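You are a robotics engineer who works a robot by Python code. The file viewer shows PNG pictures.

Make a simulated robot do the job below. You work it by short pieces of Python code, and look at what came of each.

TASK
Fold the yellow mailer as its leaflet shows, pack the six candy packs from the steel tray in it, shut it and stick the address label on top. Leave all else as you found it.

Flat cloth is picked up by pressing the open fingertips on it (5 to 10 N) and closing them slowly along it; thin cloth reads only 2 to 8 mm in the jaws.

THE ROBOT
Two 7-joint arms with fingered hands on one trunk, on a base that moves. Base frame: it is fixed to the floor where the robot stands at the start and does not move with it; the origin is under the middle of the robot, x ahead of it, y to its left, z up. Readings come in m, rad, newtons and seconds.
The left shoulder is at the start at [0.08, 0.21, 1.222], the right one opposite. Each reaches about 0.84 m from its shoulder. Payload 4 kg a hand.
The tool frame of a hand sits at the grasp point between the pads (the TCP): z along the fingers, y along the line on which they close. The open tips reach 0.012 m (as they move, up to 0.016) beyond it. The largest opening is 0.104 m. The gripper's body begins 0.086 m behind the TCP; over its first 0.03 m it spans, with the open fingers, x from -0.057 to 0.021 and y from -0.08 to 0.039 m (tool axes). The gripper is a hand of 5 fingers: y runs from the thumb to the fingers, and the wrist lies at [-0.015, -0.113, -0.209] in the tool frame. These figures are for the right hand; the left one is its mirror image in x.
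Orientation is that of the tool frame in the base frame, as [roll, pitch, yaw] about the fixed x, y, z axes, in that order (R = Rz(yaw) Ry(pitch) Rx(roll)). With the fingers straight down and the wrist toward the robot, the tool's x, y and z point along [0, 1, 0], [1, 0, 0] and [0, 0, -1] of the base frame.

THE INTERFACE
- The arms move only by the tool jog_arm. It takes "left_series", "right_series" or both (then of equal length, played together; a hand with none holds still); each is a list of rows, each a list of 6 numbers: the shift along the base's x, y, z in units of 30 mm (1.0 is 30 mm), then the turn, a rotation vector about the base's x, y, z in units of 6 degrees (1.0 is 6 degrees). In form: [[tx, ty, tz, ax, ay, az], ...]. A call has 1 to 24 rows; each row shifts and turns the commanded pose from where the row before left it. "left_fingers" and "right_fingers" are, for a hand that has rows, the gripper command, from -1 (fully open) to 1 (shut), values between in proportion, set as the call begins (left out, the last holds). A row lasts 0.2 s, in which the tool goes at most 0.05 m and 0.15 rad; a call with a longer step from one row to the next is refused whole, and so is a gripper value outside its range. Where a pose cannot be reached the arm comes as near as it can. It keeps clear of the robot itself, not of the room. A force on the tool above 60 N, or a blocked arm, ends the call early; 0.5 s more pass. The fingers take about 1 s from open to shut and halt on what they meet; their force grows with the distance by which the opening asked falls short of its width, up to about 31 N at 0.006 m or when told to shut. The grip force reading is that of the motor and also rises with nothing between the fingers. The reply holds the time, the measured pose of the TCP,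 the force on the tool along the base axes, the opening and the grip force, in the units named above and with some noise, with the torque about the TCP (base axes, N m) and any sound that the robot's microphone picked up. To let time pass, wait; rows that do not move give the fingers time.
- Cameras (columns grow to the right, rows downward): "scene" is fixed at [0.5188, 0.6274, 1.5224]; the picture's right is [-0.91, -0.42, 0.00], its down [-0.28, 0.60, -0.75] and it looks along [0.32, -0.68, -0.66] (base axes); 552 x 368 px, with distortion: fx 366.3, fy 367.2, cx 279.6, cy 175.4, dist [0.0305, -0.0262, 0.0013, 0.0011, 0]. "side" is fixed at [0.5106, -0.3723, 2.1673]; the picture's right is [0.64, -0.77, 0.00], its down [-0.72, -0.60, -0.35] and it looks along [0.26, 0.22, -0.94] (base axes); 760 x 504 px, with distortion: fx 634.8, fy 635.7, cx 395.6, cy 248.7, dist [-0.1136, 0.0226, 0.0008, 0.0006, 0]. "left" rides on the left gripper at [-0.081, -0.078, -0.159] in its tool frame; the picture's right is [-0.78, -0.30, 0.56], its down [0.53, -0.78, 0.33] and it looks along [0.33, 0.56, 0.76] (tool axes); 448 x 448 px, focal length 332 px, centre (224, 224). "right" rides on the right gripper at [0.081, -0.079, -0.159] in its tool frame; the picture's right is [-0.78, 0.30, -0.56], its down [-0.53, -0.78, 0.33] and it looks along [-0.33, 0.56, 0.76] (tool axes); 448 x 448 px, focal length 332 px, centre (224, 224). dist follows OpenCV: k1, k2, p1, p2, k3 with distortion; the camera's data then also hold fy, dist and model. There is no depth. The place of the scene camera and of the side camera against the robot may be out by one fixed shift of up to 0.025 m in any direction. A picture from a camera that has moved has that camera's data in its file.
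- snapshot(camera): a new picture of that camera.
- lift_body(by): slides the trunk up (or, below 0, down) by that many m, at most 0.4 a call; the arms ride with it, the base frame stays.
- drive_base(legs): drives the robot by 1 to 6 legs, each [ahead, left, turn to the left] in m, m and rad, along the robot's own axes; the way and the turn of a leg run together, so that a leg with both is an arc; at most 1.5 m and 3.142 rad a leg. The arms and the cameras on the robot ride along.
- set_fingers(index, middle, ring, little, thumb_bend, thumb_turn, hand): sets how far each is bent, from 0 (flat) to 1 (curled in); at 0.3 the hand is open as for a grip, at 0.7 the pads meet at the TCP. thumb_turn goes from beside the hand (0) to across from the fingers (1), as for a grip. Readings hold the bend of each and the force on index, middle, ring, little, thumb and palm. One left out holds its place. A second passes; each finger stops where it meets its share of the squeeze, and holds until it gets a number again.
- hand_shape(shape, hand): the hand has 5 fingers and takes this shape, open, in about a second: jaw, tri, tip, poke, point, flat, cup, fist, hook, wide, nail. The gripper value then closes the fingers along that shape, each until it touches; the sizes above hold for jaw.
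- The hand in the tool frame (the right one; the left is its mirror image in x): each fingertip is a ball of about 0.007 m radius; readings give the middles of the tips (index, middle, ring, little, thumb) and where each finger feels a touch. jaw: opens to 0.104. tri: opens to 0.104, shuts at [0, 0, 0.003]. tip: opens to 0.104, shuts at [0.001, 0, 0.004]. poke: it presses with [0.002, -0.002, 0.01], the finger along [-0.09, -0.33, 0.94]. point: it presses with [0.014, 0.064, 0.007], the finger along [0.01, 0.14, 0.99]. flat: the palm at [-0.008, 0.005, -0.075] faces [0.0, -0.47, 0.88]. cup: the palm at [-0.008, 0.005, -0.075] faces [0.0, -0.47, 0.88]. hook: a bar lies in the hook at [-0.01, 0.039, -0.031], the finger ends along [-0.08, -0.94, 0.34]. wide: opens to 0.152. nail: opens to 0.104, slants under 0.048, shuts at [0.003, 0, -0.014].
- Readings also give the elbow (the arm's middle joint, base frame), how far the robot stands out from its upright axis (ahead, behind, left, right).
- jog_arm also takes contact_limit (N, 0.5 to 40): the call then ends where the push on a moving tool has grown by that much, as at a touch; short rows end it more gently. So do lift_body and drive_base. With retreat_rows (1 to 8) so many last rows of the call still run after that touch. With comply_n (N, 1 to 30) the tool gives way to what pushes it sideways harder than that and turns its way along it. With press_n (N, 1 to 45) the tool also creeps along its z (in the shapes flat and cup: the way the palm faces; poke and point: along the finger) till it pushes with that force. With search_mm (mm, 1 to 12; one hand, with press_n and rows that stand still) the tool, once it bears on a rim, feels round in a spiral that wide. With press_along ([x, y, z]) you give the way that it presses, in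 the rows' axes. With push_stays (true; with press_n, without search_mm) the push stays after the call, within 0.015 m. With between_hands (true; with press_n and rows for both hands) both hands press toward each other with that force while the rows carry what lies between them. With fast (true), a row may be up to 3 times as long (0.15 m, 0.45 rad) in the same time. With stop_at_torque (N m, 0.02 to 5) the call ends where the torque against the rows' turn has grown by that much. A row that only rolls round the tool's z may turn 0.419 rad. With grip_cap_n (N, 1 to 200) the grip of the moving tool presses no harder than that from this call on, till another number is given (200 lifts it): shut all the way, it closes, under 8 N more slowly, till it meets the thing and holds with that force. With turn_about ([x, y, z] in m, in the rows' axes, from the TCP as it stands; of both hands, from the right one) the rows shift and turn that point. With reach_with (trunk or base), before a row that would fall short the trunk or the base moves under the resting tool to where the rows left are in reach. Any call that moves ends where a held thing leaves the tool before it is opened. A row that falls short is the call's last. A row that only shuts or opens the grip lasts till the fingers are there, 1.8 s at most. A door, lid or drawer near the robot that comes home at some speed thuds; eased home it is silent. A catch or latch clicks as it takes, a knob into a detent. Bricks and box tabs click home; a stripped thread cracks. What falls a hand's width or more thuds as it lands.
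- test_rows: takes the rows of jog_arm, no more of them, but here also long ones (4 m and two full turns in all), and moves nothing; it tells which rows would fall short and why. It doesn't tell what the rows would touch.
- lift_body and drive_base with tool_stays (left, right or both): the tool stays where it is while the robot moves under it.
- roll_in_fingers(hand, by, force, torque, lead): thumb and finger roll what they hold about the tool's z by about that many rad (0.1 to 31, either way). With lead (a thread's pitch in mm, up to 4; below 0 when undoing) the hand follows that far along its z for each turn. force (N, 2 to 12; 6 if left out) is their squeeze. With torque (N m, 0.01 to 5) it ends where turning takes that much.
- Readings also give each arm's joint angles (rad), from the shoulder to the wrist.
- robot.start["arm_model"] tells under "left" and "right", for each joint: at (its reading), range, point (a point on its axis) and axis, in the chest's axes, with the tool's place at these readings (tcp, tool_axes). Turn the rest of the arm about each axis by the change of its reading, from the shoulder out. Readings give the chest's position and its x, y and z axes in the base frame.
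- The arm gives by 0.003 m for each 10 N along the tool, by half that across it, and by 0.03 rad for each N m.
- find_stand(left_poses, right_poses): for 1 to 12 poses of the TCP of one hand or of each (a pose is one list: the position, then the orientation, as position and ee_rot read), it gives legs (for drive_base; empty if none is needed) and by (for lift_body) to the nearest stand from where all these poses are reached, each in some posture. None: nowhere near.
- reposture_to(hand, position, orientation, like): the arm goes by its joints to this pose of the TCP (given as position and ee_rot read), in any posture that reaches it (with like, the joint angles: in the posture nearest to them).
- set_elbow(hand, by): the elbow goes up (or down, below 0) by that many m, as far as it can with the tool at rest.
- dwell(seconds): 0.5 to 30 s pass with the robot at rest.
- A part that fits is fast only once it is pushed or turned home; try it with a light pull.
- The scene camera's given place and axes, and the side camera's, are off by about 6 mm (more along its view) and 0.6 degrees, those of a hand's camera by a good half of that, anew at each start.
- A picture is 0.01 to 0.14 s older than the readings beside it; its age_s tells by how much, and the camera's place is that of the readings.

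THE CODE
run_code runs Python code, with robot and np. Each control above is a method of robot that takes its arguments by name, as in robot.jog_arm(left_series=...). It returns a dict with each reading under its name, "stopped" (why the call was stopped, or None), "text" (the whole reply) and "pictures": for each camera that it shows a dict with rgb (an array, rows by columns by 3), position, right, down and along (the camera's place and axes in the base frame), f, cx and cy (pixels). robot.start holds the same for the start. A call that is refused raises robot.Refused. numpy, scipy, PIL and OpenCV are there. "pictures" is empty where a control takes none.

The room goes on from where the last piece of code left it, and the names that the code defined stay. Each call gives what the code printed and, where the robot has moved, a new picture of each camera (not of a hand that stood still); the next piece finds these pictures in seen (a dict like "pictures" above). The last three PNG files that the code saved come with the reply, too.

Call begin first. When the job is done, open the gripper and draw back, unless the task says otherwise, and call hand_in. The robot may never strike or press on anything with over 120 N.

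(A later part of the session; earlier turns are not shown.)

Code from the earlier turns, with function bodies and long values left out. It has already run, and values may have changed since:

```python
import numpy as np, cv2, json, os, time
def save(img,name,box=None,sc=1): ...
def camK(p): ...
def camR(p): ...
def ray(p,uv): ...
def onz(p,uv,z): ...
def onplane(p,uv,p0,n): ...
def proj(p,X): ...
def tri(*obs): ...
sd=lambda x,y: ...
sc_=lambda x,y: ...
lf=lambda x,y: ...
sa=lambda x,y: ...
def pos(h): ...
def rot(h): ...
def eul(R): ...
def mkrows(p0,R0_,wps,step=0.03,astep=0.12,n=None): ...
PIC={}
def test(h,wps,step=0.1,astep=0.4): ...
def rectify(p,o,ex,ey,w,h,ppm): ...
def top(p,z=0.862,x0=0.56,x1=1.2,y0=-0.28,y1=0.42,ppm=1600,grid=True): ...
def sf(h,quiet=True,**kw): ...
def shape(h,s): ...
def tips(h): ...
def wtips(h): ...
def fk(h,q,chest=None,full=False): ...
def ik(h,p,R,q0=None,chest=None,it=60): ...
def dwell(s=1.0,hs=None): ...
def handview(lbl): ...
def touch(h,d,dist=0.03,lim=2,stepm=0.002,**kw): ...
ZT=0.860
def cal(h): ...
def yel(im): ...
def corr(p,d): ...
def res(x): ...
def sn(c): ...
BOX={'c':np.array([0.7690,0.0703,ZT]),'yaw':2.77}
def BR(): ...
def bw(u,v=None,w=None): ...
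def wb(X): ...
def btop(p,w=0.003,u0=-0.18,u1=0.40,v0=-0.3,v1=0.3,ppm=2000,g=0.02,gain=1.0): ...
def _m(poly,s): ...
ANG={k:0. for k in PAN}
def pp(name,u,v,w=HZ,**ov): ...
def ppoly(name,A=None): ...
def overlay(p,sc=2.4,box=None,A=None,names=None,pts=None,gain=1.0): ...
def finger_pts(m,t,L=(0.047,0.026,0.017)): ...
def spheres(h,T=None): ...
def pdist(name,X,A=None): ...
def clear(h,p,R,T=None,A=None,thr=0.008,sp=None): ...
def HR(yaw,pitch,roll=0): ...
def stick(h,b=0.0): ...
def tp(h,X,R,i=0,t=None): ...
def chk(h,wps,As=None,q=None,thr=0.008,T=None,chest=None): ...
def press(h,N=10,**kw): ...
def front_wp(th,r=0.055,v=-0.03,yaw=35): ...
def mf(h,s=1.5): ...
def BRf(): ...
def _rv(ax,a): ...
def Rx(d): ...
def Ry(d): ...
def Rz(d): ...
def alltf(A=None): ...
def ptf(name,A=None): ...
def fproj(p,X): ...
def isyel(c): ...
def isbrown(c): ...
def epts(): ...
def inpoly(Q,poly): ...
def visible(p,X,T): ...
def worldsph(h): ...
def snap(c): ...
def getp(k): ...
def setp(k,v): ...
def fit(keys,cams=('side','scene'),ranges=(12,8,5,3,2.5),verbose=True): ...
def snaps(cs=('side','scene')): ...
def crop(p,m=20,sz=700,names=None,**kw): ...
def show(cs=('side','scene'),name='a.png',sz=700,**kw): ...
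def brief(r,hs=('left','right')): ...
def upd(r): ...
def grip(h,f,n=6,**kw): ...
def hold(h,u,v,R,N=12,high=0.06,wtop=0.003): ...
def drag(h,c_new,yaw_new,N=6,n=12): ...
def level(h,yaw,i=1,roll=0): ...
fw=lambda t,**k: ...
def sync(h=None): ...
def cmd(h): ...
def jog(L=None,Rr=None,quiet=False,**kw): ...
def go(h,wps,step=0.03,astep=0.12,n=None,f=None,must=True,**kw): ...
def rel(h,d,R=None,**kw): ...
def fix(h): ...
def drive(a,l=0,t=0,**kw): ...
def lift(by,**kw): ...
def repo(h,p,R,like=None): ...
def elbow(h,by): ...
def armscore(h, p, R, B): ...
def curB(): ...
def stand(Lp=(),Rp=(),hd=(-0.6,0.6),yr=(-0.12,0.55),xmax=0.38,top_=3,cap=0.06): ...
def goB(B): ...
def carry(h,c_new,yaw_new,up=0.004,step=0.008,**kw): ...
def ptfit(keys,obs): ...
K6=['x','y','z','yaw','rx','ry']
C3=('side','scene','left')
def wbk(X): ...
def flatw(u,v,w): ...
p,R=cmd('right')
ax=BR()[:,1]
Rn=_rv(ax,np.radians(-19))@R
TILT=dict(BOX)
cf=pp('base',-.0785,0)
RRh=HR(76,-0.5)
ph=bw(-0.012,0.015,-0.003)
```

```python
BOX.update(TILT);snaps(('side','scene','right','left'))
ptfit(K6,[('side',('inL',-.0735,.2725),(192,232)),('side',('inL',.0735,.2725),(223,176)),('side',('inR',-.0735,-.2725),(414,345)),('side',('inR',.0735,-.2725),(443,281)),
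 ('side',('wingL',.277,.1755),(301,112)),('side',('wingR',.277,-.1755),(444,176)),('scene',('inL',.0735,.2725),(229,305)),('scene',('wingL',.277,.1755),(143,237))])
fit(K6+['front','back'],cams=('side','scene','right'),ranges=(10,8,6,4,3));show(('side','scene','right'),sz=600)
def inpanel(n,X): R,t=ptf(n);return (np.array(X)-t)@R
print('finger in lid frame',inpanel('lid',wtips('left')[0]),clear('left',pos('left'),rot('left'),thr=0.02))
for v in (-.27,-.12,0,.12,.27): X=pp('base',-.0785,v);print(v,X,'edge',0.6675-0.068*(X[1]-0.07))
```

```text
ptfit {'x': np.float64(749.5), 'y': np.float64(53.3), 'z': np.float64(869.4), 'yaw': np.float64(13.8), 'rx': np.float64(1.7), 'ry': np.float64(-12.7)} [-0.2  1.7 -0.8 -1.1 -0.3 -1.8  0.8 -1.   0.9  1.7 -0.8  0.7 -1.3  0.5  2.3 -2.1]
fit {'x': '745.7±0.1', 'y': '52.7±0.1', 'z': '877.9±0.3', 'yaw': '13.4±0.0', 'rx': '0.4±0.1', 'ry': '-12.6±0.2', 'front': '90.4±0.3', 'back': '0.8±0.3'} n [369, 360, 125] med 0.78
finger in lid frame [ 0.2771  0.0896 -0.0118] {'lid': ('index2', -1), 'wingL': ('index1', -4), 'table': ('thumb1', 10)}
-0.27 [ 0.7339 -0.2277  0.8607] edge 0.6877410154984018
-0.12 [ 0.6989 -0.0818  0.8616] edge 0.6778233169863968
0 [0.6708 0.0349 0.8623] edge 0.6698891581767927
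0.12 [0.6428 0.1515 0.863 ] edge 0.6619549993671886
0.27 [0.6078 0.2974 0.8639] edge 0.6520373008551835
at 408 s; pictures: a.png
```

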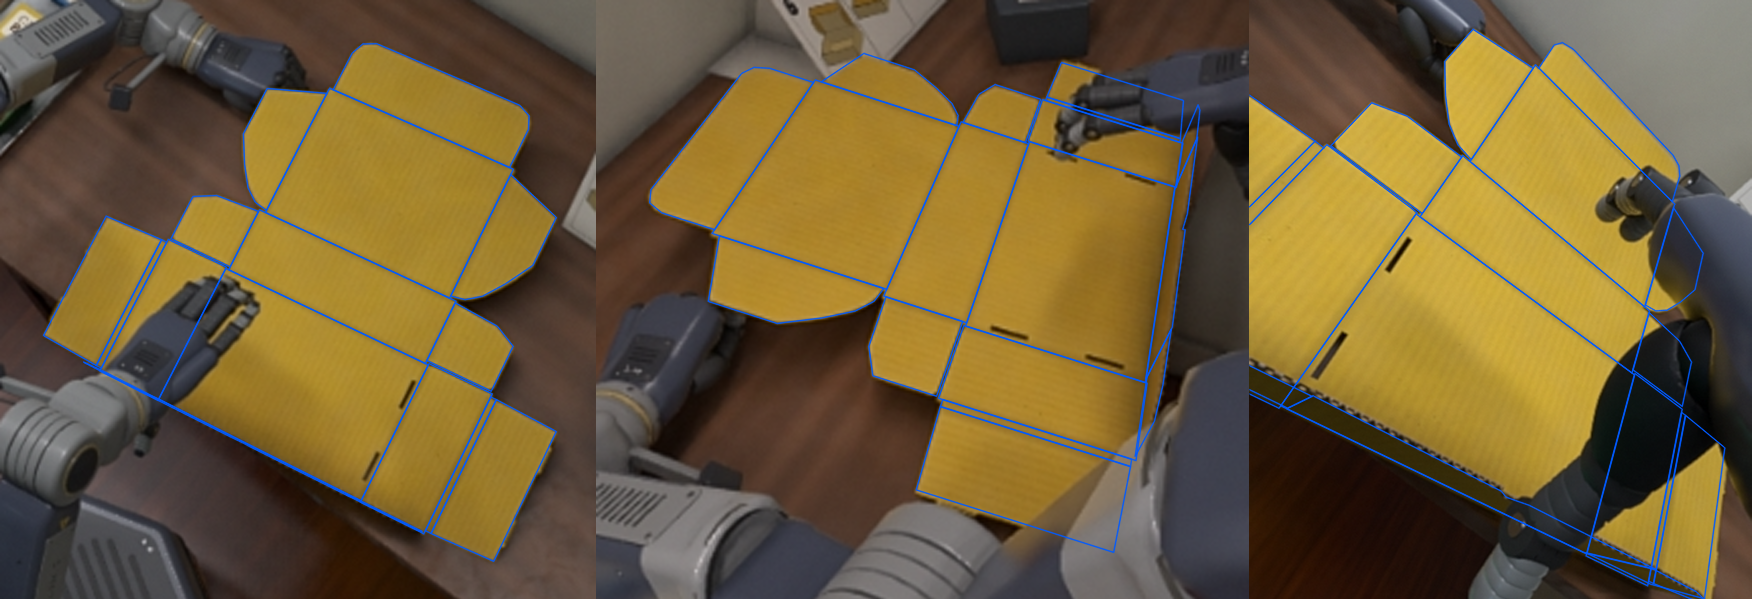

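```python
cf=pp('base',-.0785,0);BOX['tilt']=[0,0];BOX['c']=np.r_[cf[:2],ZT]+BR()@[0.0785,0,0]
RRh=HR(74,-0.5);ph=bw(-0.008,0.012,-0.003)
go('right',[(ph+[-0.02,-0.02,0.14],RRh),(ph+[0,0,0.04],RRh)]);fix('right')
go('right',(ph+[0,0,0.003],RRh),step=0.003)
touch('right',(0,0,-1),0.01,4,0.001,quiet=True);press('right',18,press_along=[0,0,-1]);dwell(1,['left','right'])
ANG['back']=20;snaps(C3);fit(['x','y','yaw','front','back','lid'],ranges=(14,10,8,6,4,3));show(sz=600)
print('finger in lid frame',inpanel('lid',wtips('left')[0]))
def back_wp(th,r=0.135,lid=3):
    v=np.interp(th,[25,55],[0.10,0.122]);R=HR(np.interp(th,[25,80],[-88,-100]),np.interp(th,[25,80],[-36,-25]))
    return tp('left',pp('lid',.0785+r,v,-0.008,back=th,lid=lid),R)
ths=[25,35,45,55,65,75,85,95,102]
chk('left',[back_wp(t) for t in ths],[{'back':t,'lid':3} for t in ths],thr=0.012)
print(clear('right',pos('right'),rot('right'),A={**ANG,'back':100,'lid':5},thr=0.03))
```

```text
t=411.4 R p=[0.7361 0.0634 0.8963] F=[ 0.5 -0.3  0. ] w=0.1519 ff=[0.0, 0.1, 0.0, 0.1, 0.1, 0.0] 
t=415.9 R p=[0.7383 0.062  0.863 ] F=[ 0.2 -0.3  3.6] w=0.1519 ff=[0.1, 2.9, 0.0, 0.0, 0.0, 0.0] 
t=419.1 R p=[0.739  0.0634 0.8553] F=[-1.1 -1.3 11.2] w=0.1519 ff=[0.0, 11.3, 0.0, 0.1, 4.3, 0.0] 
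t=420.1 L p=[0.9823 0.2658 0.8507] F=[ 0.7  0.2 -1.4] w=0.0452 ff=[1.3, 0.0, 0.1, 0.1, 0.0, 0.0] | R p=[0.7386 0.0631 0.8553] F=[-2.7 -2.6 17.5] w=0.1519 ff=[0.0, 12.4, 0.0, 0.0, 6.2, 0.1] 
fit {'x': '755.4±0.2', 'y': '38.7±0.2', 'yaw': '13.7±0.1', 'front': '55.5±1.1', 'back': '14.5±0.8', 'lid': '12.9±1.4'} n [194, 166] med 0.86
finger in lid frame [ 0.2813  0.1039 -0.0144]
0 [0.917 0.246 0.838] err0.000 [ 0.71  0.49 -0.38  0.83  1.53 -1.21 -1.77] elb [0.58 0.47 1.01] {'lid': ('index2', -3), 'wingL': ('index1', -10), 'table': ('thumb1', -1)}
1 [0.906 0.253 0.862] err0.000 [ 0.76  0.47 -0.42  0.96  1.46 -1.27 -1.65] elb [0.57 0.47 1.  ] {'lid': ('index3', -1), 'wingL': ('index1', -10)}
2 [0.892 0.26  0.883] err0.000 [ 0.81  0.45 -0.44  1.09  1.4  -1.34 -1.56] elb [0.57 0.48 1.  ] {'lid': ('index3', 2), 'wingL': ('index1', -11)}
3 [0.876 0.266 0.901] err0.000 [ 0.85  0.43 -0.46  1.2   1.35 -1.41 -1.48] elb [0.56 0.48 1.  ] {'lid': ('index3', 6), 'wingL': ('index1', -9)}
4 [0.859 0.264 0.916] err0.000 [ 0.86  0.41 -0.48  1.3   1.3  -1.47 -1.41] elb [0.55 0.48 1.  ] {'lid': ('index3', 6), 'wingL': ('index1', -6)}
5 [0.841 0.261 0.928] err0.000 [ 0.88  0.39 -0.5   1.4   1.27 -1.52 -1.35] elb [0.55 0.48 1.  ] {'lid': ('index3', 6), 'wingL': ('index1', -2)}
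6 [0.819 0.256 0.935] err0.000 [ 0.89  0.35 -0.51  1.49  1.23 -1.55 -1.31] elb [0.53 0.47 0.99] {'lid': ('index3', 6), 'wingL': ('index2', 1)}
7 [0.797 0.251 0.936] err0.000 [ 0.91  0.27 -0.52  1.58  1.2  -1.57 -1.29] elb [0.51 0.46 0.99] {'lid': ('index3', 6), 'wingL': ('index3', 1)}
8 [0.781 0.247 0.934] err0.000 [ 0.93  0.21 -0.53  1.64  1.18 -1.58 -1.29] elb [0.5  0.46 0.98] {'lid': ('index3', 6), 'wingL': ('index3', 1)}
{'base': ('thumb3', 0), 'back': ('little1', 6), 'lid': ('little1', 6), 'tuck': ('wrist', 10), 'beL': ('little2', 26), 'sideL': ('index3', 10), 'wingL': ('little2', 27), 'wingR': ('wrist', 13), 'table': ('thumb3', 3)}
at 420 s; pictures: scene, right, left, side, a.png
```

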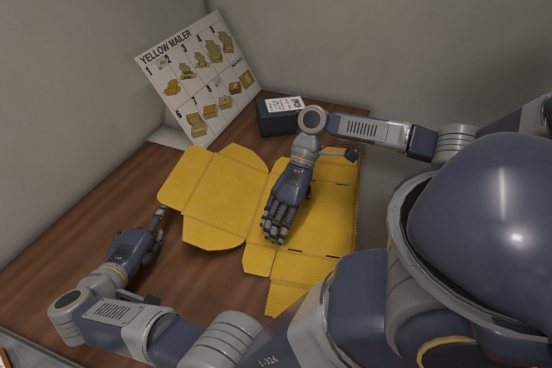

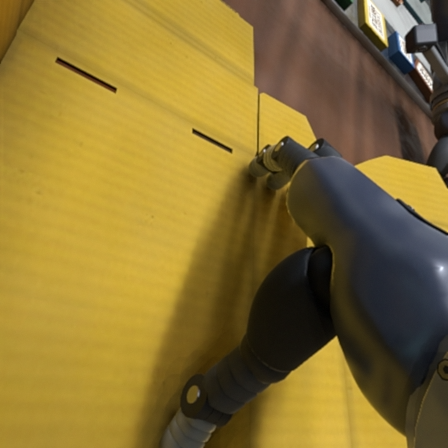

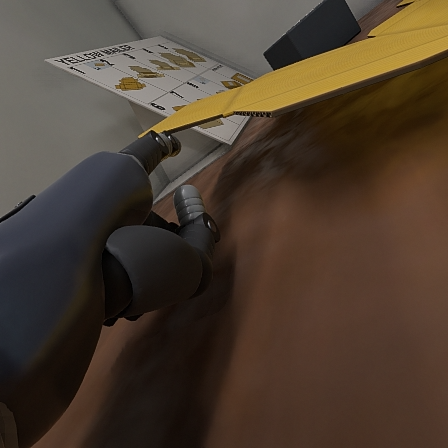

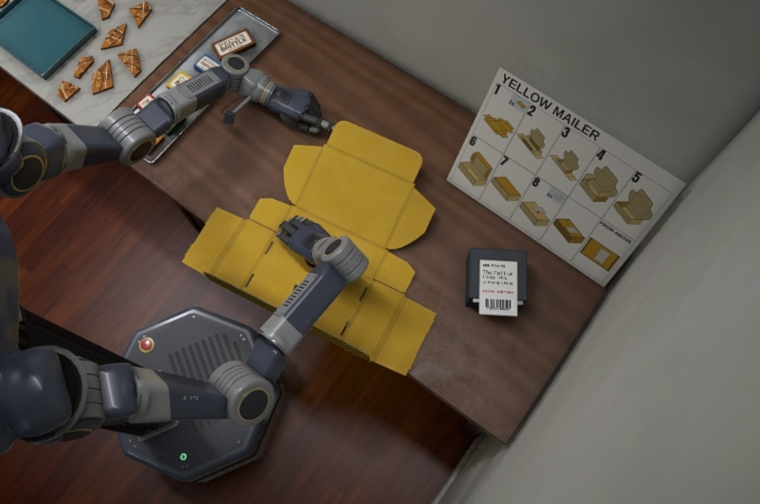

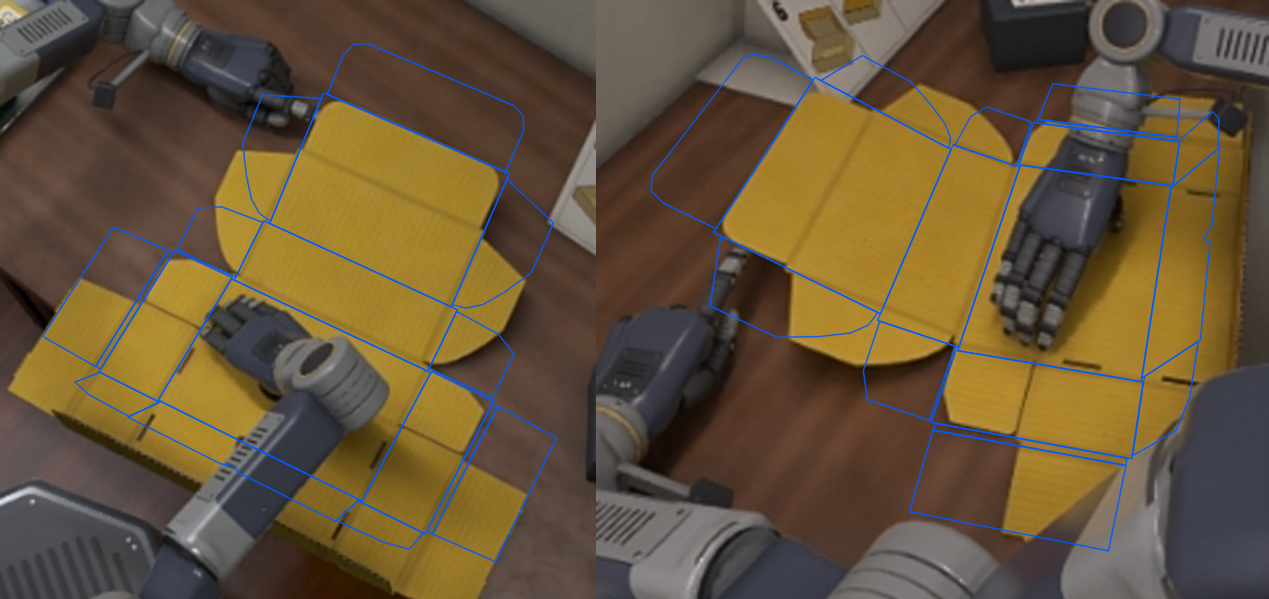

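```python
ANG.update(front=90,back=0,lid=18)
ptfit(['x','y','yaw','back','lid'],[('side',('inL',-.0735,.2725),(182,263)),('side',('inL',.0735,.2725),(216,207)),('side',('inR',-.0735,-.2725),(406,376)),('side',('inR',.0735,-.2725),(437,314)),
 ('side',('wingL',.277,.1755),(293,146)),('side',('wingR',.277,-.1755),(435,209)),('scene',('wingL',.277,.1755),(183,241))])
snap('right');fit(['x','y','yaw','front','back','lid','tuck'],cams=('side','scene','right'),ranges=(8,6,4,3));show(sz=600)
print('finger in tuck frame',inpanel('tuck',wtips('left')[0]));print(wb(wtips('right')))
for v in (-.27,-.12,0,.12,.27): X=pp('base',-.0785,v);print(v,X,'edge',0.6675-0.068*(X[1]-0.07))
```

```text
ptfit {'x': np.float64(687.1), 'y': np.float64(21.4), 'yaw': np.float64(13.9), 'back': np.float64(-0.1), 'lid': np.float64(22.9)} [-0.7 -0.1  0.6  0.5 -0.   0.  -0.4 -0.8  0.4 -0.3  0.2  0.   0.4 -0. ]
fit {'x': '687.7±0.1', 'y': '23.7±0.1', 'yaw': '13.7±0.0', 'front': '89.6±0.2', 'back': '7.0±0.3', 'lid': '12.4±0.6', 'tuck': '0.7±0.9'} n [399, 301, 100] med 0.74
finger in tuck frame [ 0.3489  0.1024 -0.0101]
[[ 0.075   0.1057  0.0118]
 [ 0.0922  0.1025  0.011 ]
 [ 0.1079  0.0974  0.0145]
 [ 0.1224  0.0862  0.0333]
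 [ 0.0356 -0.054   0.0099]]
-0.27 [ 0.6755 -0.2572  0.8615] edge 0.68975048382696
-0.12 [ 0.6399 -0.1115  0.8615] edge 0.6798411887758539
0 [0.6115 0.0051 0.8615] edge 0.671913752734969
0.12 [0.583  0.1217 0.8615] edge 0.663986316694084
0.27 [0.5475 0.2674 0.8615] edge 0.654077021642978
at 420 s; pictures: a.png
```

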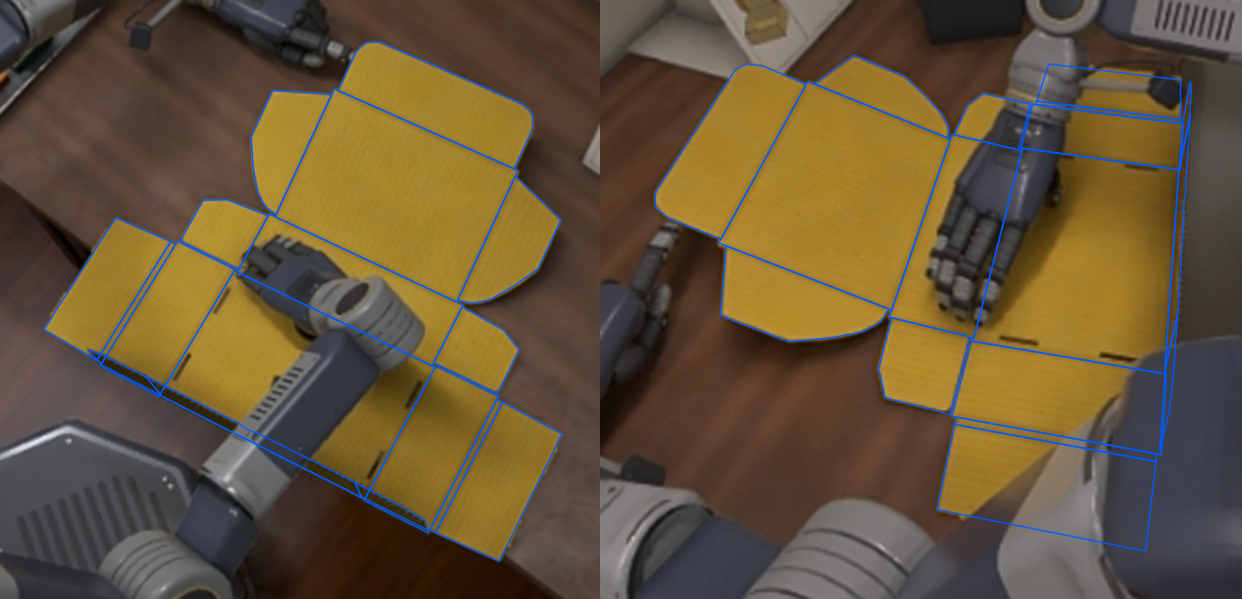

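```python
# finger a little deeper under the tuck flap first
t=wtips('left')[0];Rl=cmd('left')[1]
go('left',tp('left',t+BR()@[-0.015,-0.022,-0.004],Rl),step=0.004)
p,R=cmd('right');th=wtips('right')[4];W=[]
for a in (4,8,12,15): W.append((th+Rz(a)@(p-th),Rz(a)@R))
test('right',W)
go('right',W,n=4,press_n=12,press_along=[0,0,-1],push_stays=True);press('right',18,press_along=[0,0,-1]);dwell(1,['left','right'])
ANG.update(back=14,lid=4);snaps(('side','scene','right'));fit(['x','y','yaw','front','back','lid','tuck'],cams=('side','scene','right'),ranges=(14,10,8,6,4,3));show(sz=600)
print('finger in tuck frame',inpanel('tuck',wtips('left')[0]));print(wb(wtips('right')))
```

```text
t=422.2 L p=[0.9727 0.2406 0.8458] F=[ 0.3  0.6 -1.6] w=0.0411 ff=[1.3, 0.0, 0.0, 0.0, 0.1, 0.1] 
every row is in reach
right fingertips at the last pose, as now bent (base frame): [[0.691, 0.14, 0.861], [0.707, 0.145, 0.861], [0.724, 0.149, 0.864], [0.742, 0.145, 0.882], [0.733, -0.021, 0.861]]
t=426.5 R p=[0.717  0.0609 0.8546] F=[ 2.3  0.6 10.3] w=0.1519 ff=[0.1, 6.6, 0.0, 0.0, 4.1, 0.0] 
t=427.6 R p=[0.717  0.0618 0.8535] F=[ 3.   0.5 15.4] w=0.1519 ff=[1.5, 8.0, 0.1, 0.0, 7.0, 0.0] 
t=428.6 L p=[0.9744 0.2401 0.846 ] F=[ 0.4  0.4 -0.9] w=0.0417 ff=[0.8, 0.0, 0.0, 0.0, 0.0, 0.0] | R p=[0.7166 0.0614 0.8538] F=[ 1.8  0.3 18.3] w=0.1510 ff=[1.7, 8.0, 0.0, 0.0, 8.3, 0.0] 
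fit {'x': '687.7±0.1', 'y': '23.8±0.1', 'yaw': '14.0±0.0', 'front': '89.2±0.2', 'back': '8.8±0.4', 'lid': '9.0±0.7', 'tuck': '-0.4±0.9'} n [390, 305, 80] med 0.73
finger in tuck frame [ 0.3297  0.0777 -0.0132]
[[ 0.0337  0.1122  0.0092]
 [ 0.0514  0.1128  0.0081]
 [ 0.0681  0.1106  0.0117]
 [ 0.0849  0.1023  0.0307]
 [ 0.0338 -0.0551  0.0091]]
at 429 s; pictures: scene, right, left, side, a.png
```

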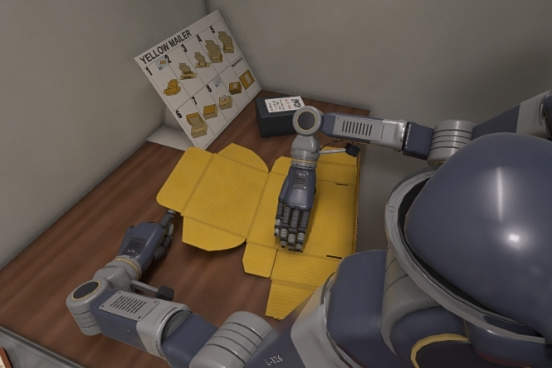

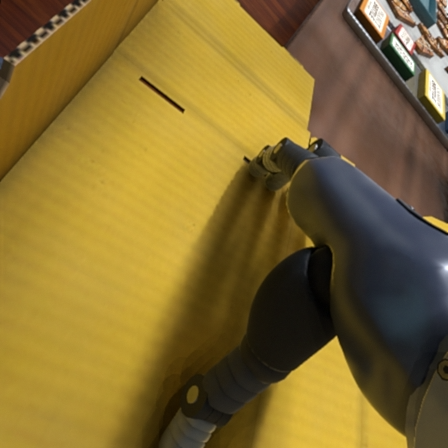

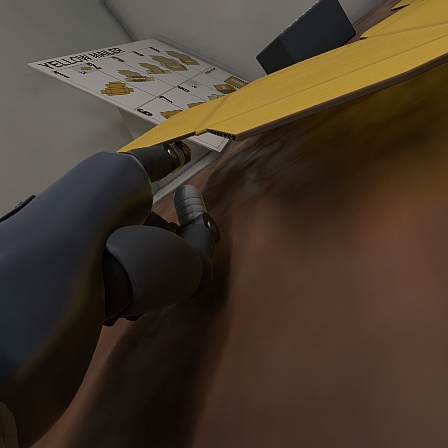

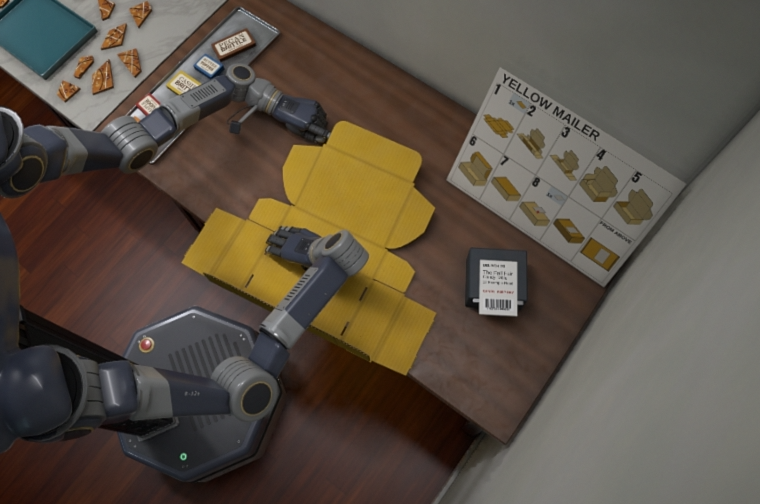

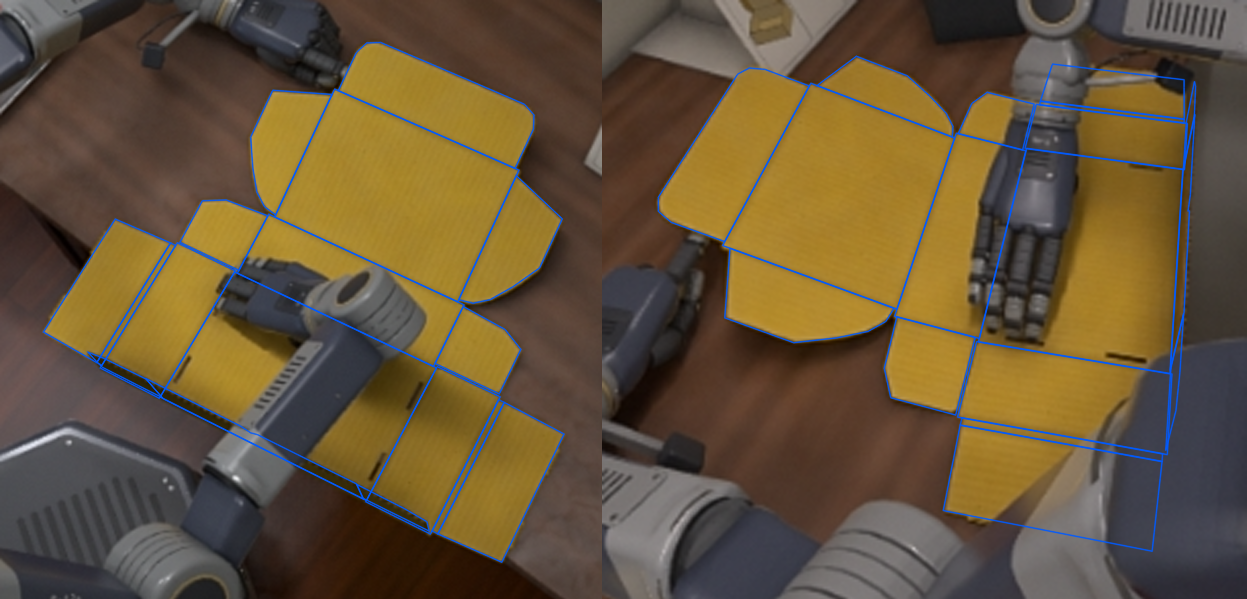

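```python
def bwp(th,u,v,lid,yaw,pit): return tp('left',pp('lid',u,v,-0.008,back=th,lid=lid),HR(yaw,pit))
W=[bwp(14,.325,.08,9,-89,-38),bwp(20,.32,.085,9,-89,-44),bwp(25,.30,.09,8,-90,-46),bwp(28,.26,.10,6,-92,-46),bwp(33,.235,.11,5,-94,-44)]
As=[{'back':a,'lid':b} for a,b in((14,9),(20,9),(25,8),(28,6),(33,5))]
chk('left',W,As,thr=0.012);test('left',W)
go('left',W[:2],step=0.006,astep=0.04);dwell(1,['left','right'])
ANG.update(back=20,lid=9);snaps(('side','scene','right'));fit(['x','y','yaw','back','lid','tuck'],cams=('side','scene'),ranges=(14,10,8,6,4,3));show(sz=600)
print('finger in lid frame',inpanel('lid',wtips('left')[0]))
```

```text
0 [0.963 0.238 0.869] err0.000 [ 0.62  0.66 -0.34  0.65  1.6  -1.22 -1.79] elb [0.63 0.47 1.03] {'lid': ('index2', 9), 'tuck': ('index2', -4)}
1 [0.951 0.232 0.885] err0.000 [ 0.63  0.6  -0.3   0.71  1.66 -1.26 -1.82] elb [0.61 0.46 1.02] {'lid': ('index2', 5), 'tuck': ('index2', -1), 'wingL': ('index2', 11)}
2 [0.927 0.228 0.888] err0.000 [ 0.65  0.52 -0.3   0.82  1.67 -1.29 -1.8 ] elb [0.59 0.46 1.01] {'lid': ('index2', 0), 'tuck': ('index2', 2), 'wingL': ('index2', -1)}
3 [0.891 0.229 0.872] err0.000 [ 0.69  0.42 -0.32  0.89  1.64 -1.33 -1.82] elb [0.56 0.46 1.  ] {'lid': ('index3', 0), 'wingL': ('index1', -2)}
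4 [0.864 0.235 0.87 ] err0.000 [ 0.75  0.35 -0.34  1.01  1.57 -1.38 -1.78] elb [0.54 0.46 0.99] {'lid': ('index3', 1), 'wingL': ('index1', -3)}
every row is in reach
left fingertips at the last pose, as now bent (base frame): [[0.866, 0.182, 0.944], [0.866, 0.282, 0.907], [0.88, 0.29, 0.909], [0.89, 0.294, 0.912], [0.853, 0.232, 0.919]]
t=430.9 L p=[0.9512 0.2307 0.8832] F=[ 0.8 -0.7 -1.1] w=0.0446 ff=[1.1, 0.0, 0.1, 0.0, 0.1, 0.0] 
t=432.0 L p=[0.9515 0.2312 0.8843] F=[ 1.3 -0.  -0.8] w=0.0522 ff=[1.4, 0.0, 0.0, 0.1, 0.0, 0.1] | R p=[0.717  0.0622 0.8529] F=[ 1.9 -0.1 18.2] w=0.1518 ff=[1.3, 8.1, 0.1, 0.0, 8.6, 0.1] 
fit {'x': '687.3±0.1', 'y': '23.6±0.1', 'yaw': '14.0±0.0', 'back': '21.9±0.3', 'lid': '14.6±0.6', 'tuck': '4.4±1.1'} n [405, 337] med 0.81
finger in lid frame [ 0.3181  0.0873 -0.0083]
at 432 s; pictures: scene, left, side, a.png
```

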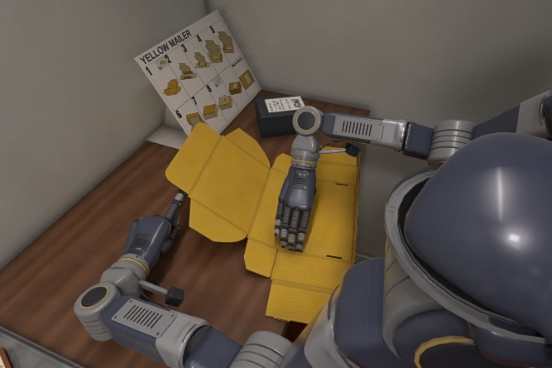

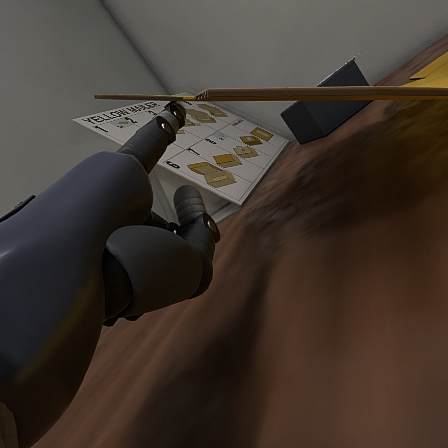

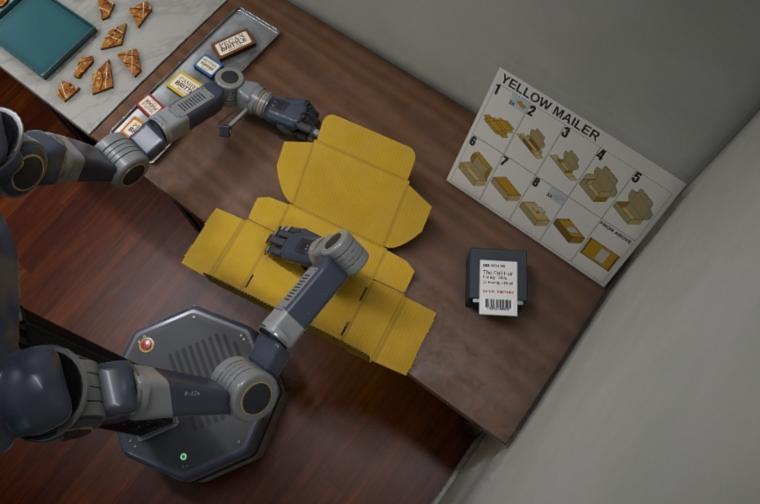

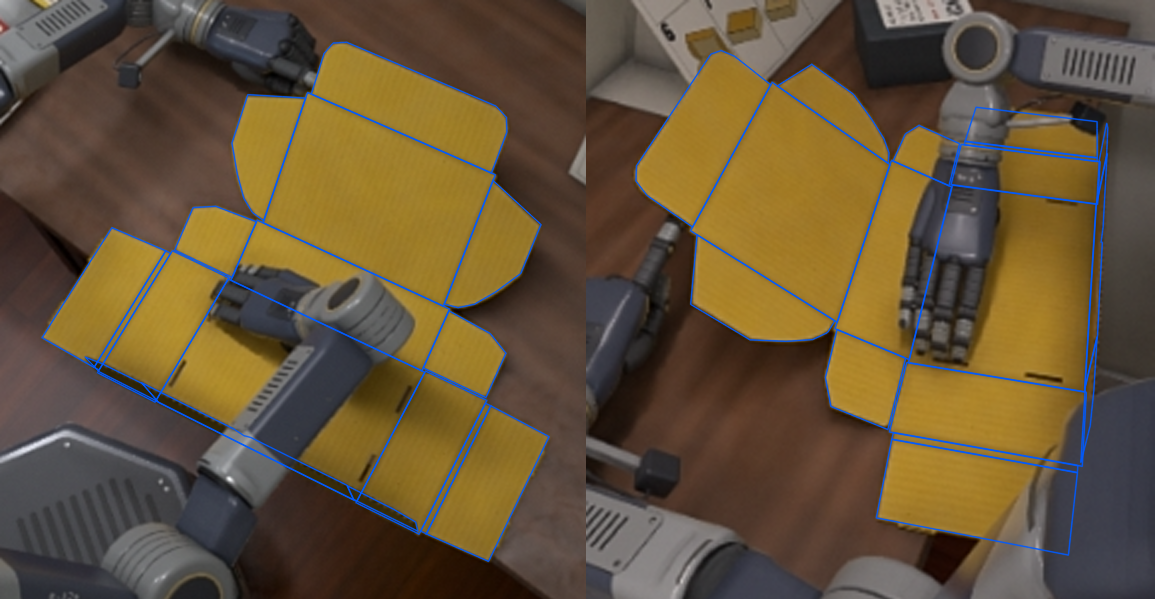

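```python
seq=[(24,.30,.09,13,-90,-45),(28,.26,.098,11,-93,-44),(34,.22,.10,8,-96,-40),(41,.197,.10,6,-98,-36),(48,.192,.105,6,-100,-34),(55,.19,.11,6,-102,-32)]
W=[bwp(*s) for s in seq]
chk('left',W,[{'back':s[0],'lid':s[3],'tuck':0} for s in seq],thr=0.015);test('left',W)
print(clear('right',pos('right'),rot('right'),A={**ANG,'back':57,'lid':6},thr=0.02))
go('left',W,step=0.006,astep=0.04);dwell(1,['left','right'])
ANG.update(back=55,lid=6,tuck=0);snaps(('side','scene','right'));fit(['x','y','yaw','back','lid','tuck','wingL'],cams=('side','scene'),ranges=(20,14,10,8,6,4,3));show(sz=600)
print('finger in lid frame',inpanel('lid',wtips('left')[0]))
```

```text
0 [0.937 0.228 0.877] err0.000 [ 0.62  0.56 -0.29  0.72  1.67 -1.28 -1.85] elb [0.6  0.46 1.02] {'lid': ('index2', 1), 'tuck': ('index2', 1), 'wingL': ('index2', 2)}
1 [0.902 0.228 0.861] err0.000 [ 0.66  0.48 -0.31  0.8   1.63 -1.33 -1.85] elb [0.58 0.46 1.  ] {'lid': ('index3', 1), 'wingL': ('index2', 1), 'table': ('thumb1', 14)}
2 [0.868 0.227 0.85 ] err0.000 [ 0.7   0.4  -0.36  0.93  1.53 -1.35 -1.79] elb [0.56 0.46 0.99] {'lid': ('index3', 1), 'wingL': ('index2', 1), 'table': ('thumb1', 6)}
3 [0.845 0.227 0.849] err0.000 [ 0.74  0.34 -0.39  1.06  1.43 -1.36 -1.71] elb [0.54 0.46 0.99] {'lid': ('index3', 1), 'wingL': ('index2', 1), 'table': ('thumb1', 9)}
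4 [0.834 0.231 0.858] err0.000 [ 0.76  0.32 -0.41  1.14  1.38 -1.41 -1.66] elb [0.53 0.46 0.99] {'lid': ('index3', 1), 'wingL': ('index3', 1)}
5 [0.824 0.235 0.868] err0.000 [ 0.78  0.31 -0.42  1.21  1.33 -1.46 -1.61] elb [0.53 0.46 0.99] {'lid': ('index3', 1), 'wingL': ('index3', 1)}
every row is in reach
left fingertips at the last pose, as now bent (base frame): [[0.803, 0.167, 0.95], [0.832, 0.273, 0.912], [0.847, 0.277, 0.915], [0.858, 0.28, 0.919], [0.813, 0.223, 0.915]]
{'base': ('middle3', -3), 'back': ('little3', 1), 'beL': ('ring3', 7), 'sideL': ('middle3', 2), 'table': ('middle3', 0)}
t=438.4 L p=[0.8244 0.2349 0.8659] F=[ 1.2  1.3 -2.5] w=0.0443 ff=[2.3, 0.0, 0.1, 0.0, 0.1, 0.0] 
t=439.5 L p=[0.8251 0.2339 0.8679] F=[ 2.9  0.1 -1.1] w=0.0495 ff=[2.8, 0.0, 0.0, 0.0, 0.0, 0.2] | R p=[0.7169 0.0623 0.8529] F=[ 0.4  0.  18. ] w=0.1518 ff=[1.1, 8.8, 0.1, 0.1, 8.4, 0.0] 
fit {'x': '687.0±0.1', 'y': '23.7±0.1', 'yaw': '14.1±0.0', 'back': '50.9±0.3', 'lid': '9.9±0.4', 'tuck': '0.4±0.6', 'wingL': '0.4±0.5'} n [406, 387] med 0.73
finger in lid frame [ 0.1905  0.1066 -0.01  ]
at 439 s; pictures: scene, left, side, a.png
```

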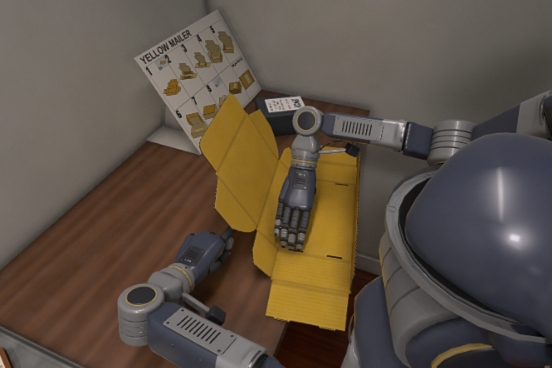

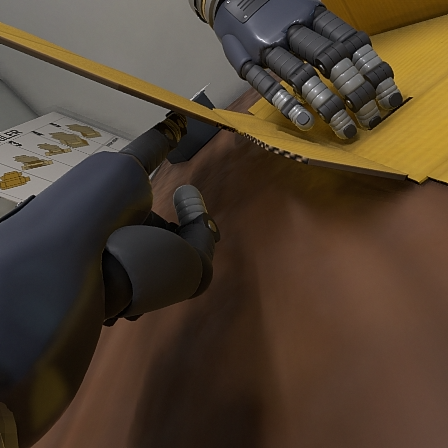

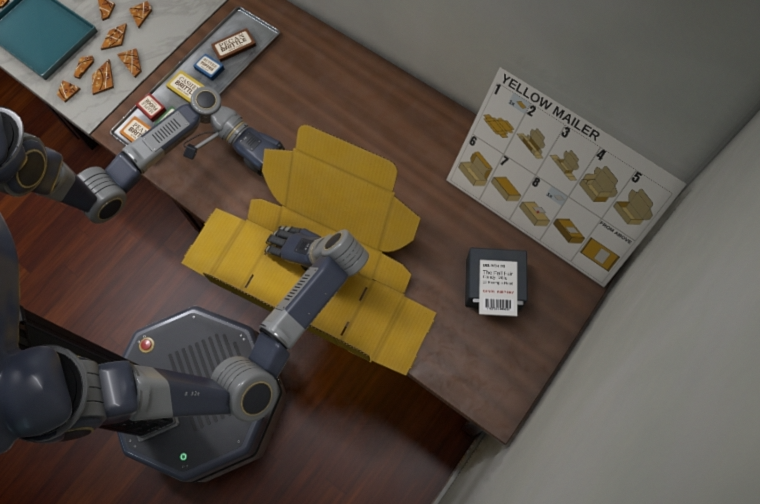

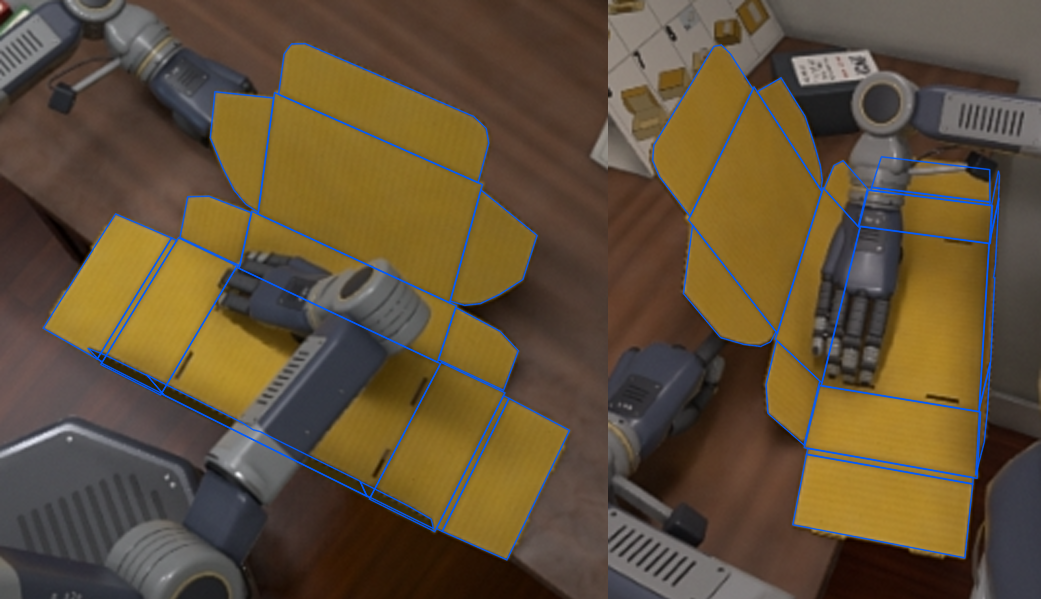

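```python
go('left',[bwp(60,.19,.11,8,-102,-32)],step=0.004,astep=0.04);dwell(1,['left','right'])
go('left',[bwp(48,.195,.115,5,-100,-32),bwp(38,.21,.125,3,-98,-32)],step=0.006,astep=0.04);dwell(0.6,['left'])
t=wtips('left')[0];go('left',tp('left',t+BR()@[0.03,0.09,0.0],HR(-95,-25)),step=0.006)
go('left',tp('left',wtips('left')[0]+[0,0.02,0.1],HR(-90,-15)),quiet=True)
ANG.update(back=25,lid=0,tuck=0,wingL=0);snaps(C3);fit(['x','y','yaw','back','lid','tuck','wingL'],cams=C3,ranges=(25,20,14,10,8,6,4,3));show(C3,sz=500)
```

```text
t=441.0 L p=[0.8114 0.2333 0.8783] F=[ 1.5  0.8 -1.4] w=0.0437 ff=[2.2, 0.0, 0.0, 0.0, 0.0, 0.0] 
t=442.0 L p=[0.8123 0.2316 0.8802] F=[ 2.2  0.1 -0.8] w=0.0508 ff=[2.6, 0.0, 0.0, 0.0, 0.0, 0.1] | R p=[0.7169 0.0624 0.8529] F=[ 0.8 -0.  18.6] w=0.1522 ff=[1.1, 8.8, 0.1, 0.0, 8.4, 0.1] 
t=445.3 L p=[0.8509 0.2613 0.8548] F=[ 0.9 -0.5  0.6] w=0.0501 ff=[0.5, 0.0, 0.1, 0.0, 0.0, 0.0] 
t=445.9 L p=[0.8507 0.2612 0.8549] F=[ 0.2 -0.4 -0.6] w=0.0431 ff=[0.6, 0.1, 0.1, 0.0, 0.1, 0.1] 
t=450.0 L p=[0.8561 0.3627 0.8638] F=[0.2 0.9 0. ] w=0.0459 ff=[0.0, 0.1, 0.0, 0.1, 0.0, 0.1] 
fit {'x': '687.2±0.1', 'y': '23.7±0.1', 'yaw': '14.1±0.0', 'back': '26.5±0.2', 'lid': '2.9±0.4', 'tuck': '1.8±1.0', 'wingL': '0.4±0.4'} n [383, 357, 214] med 0.77
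at 451 s; pictures: scene, left, side, a.png
```

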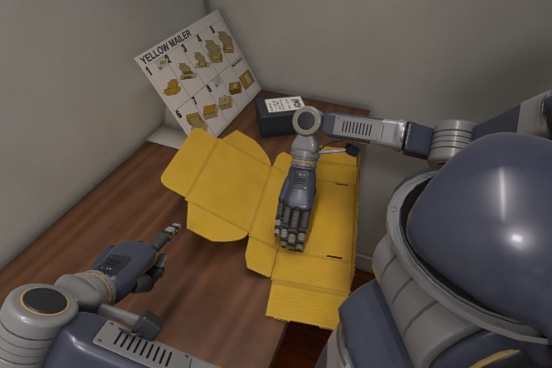

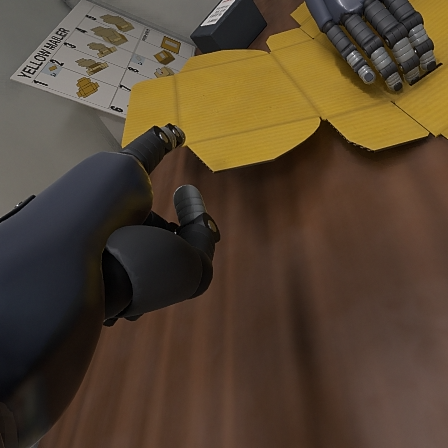

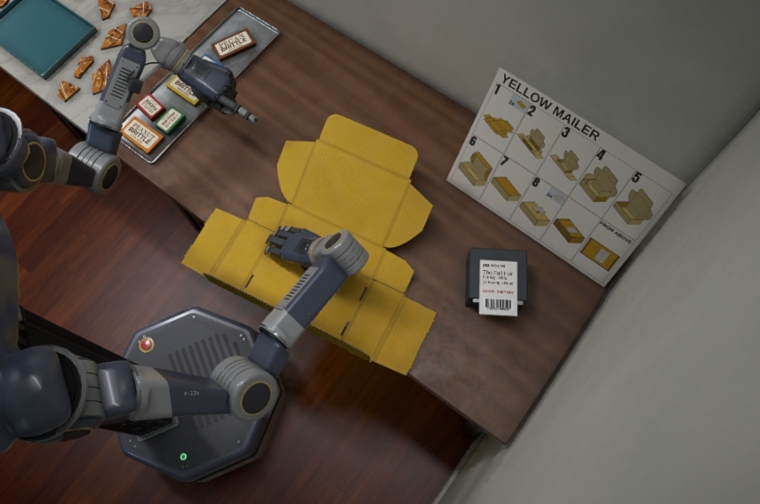

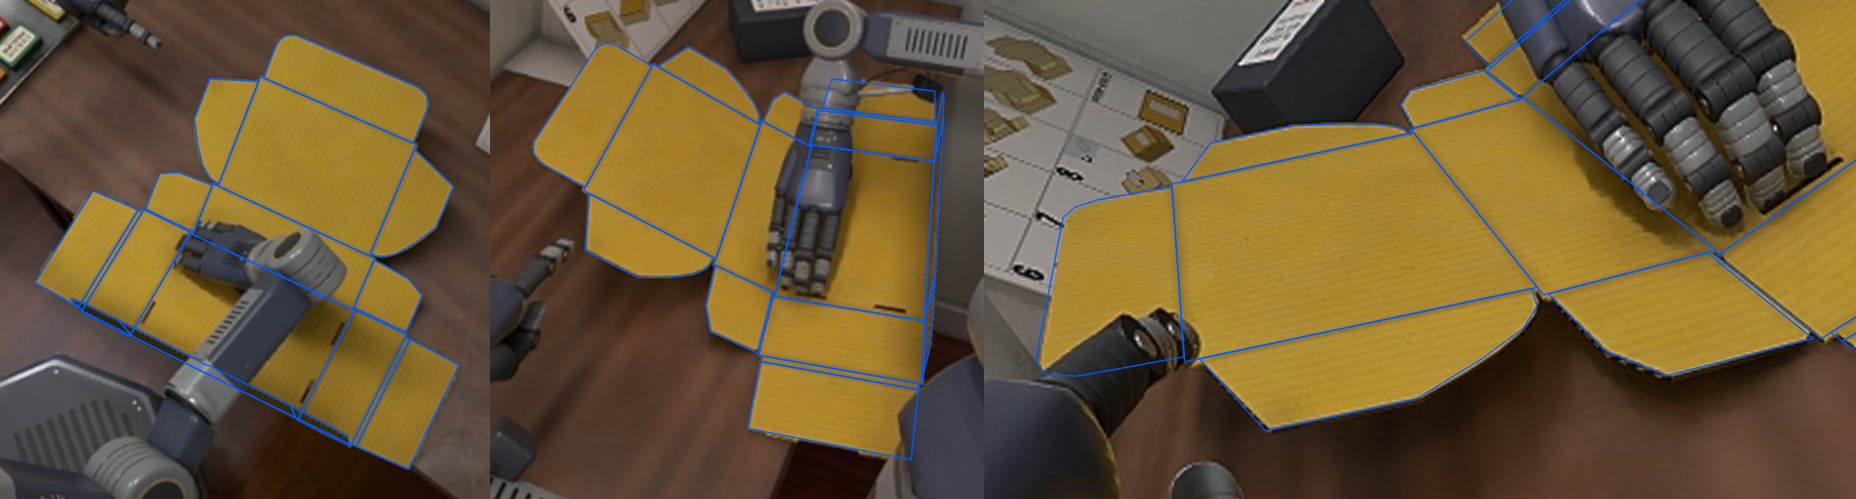

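```python
rel('right',(0,0,0.012),step=0.002,quiet=True,must=False);rel('right',(-0.01,0,0.05),step=0.006,quiet=True);rel('right',(-0.04,-0.02,0.07),quiet=True)
dwell(1);snaps(C3);fit(K6+['back','lid'],cams=C3,ranges=(14,10,8,6,4,3));show(C3,sz=500)
```

```text
fit {'x': '686.1±0.1', 'y': '21.7±0.1', 'z': '861.3±0.2', 'yaw': '14.3±0.0', 'rx': '-0.3±0.0', 'ry': '-0.1±0.1', 'back': '24.8±0.3', 'lid': '3.7±0.3'} n [369, 401, 236] med 0.73
at 458 s; pictures: scene, right, side, a.png
```

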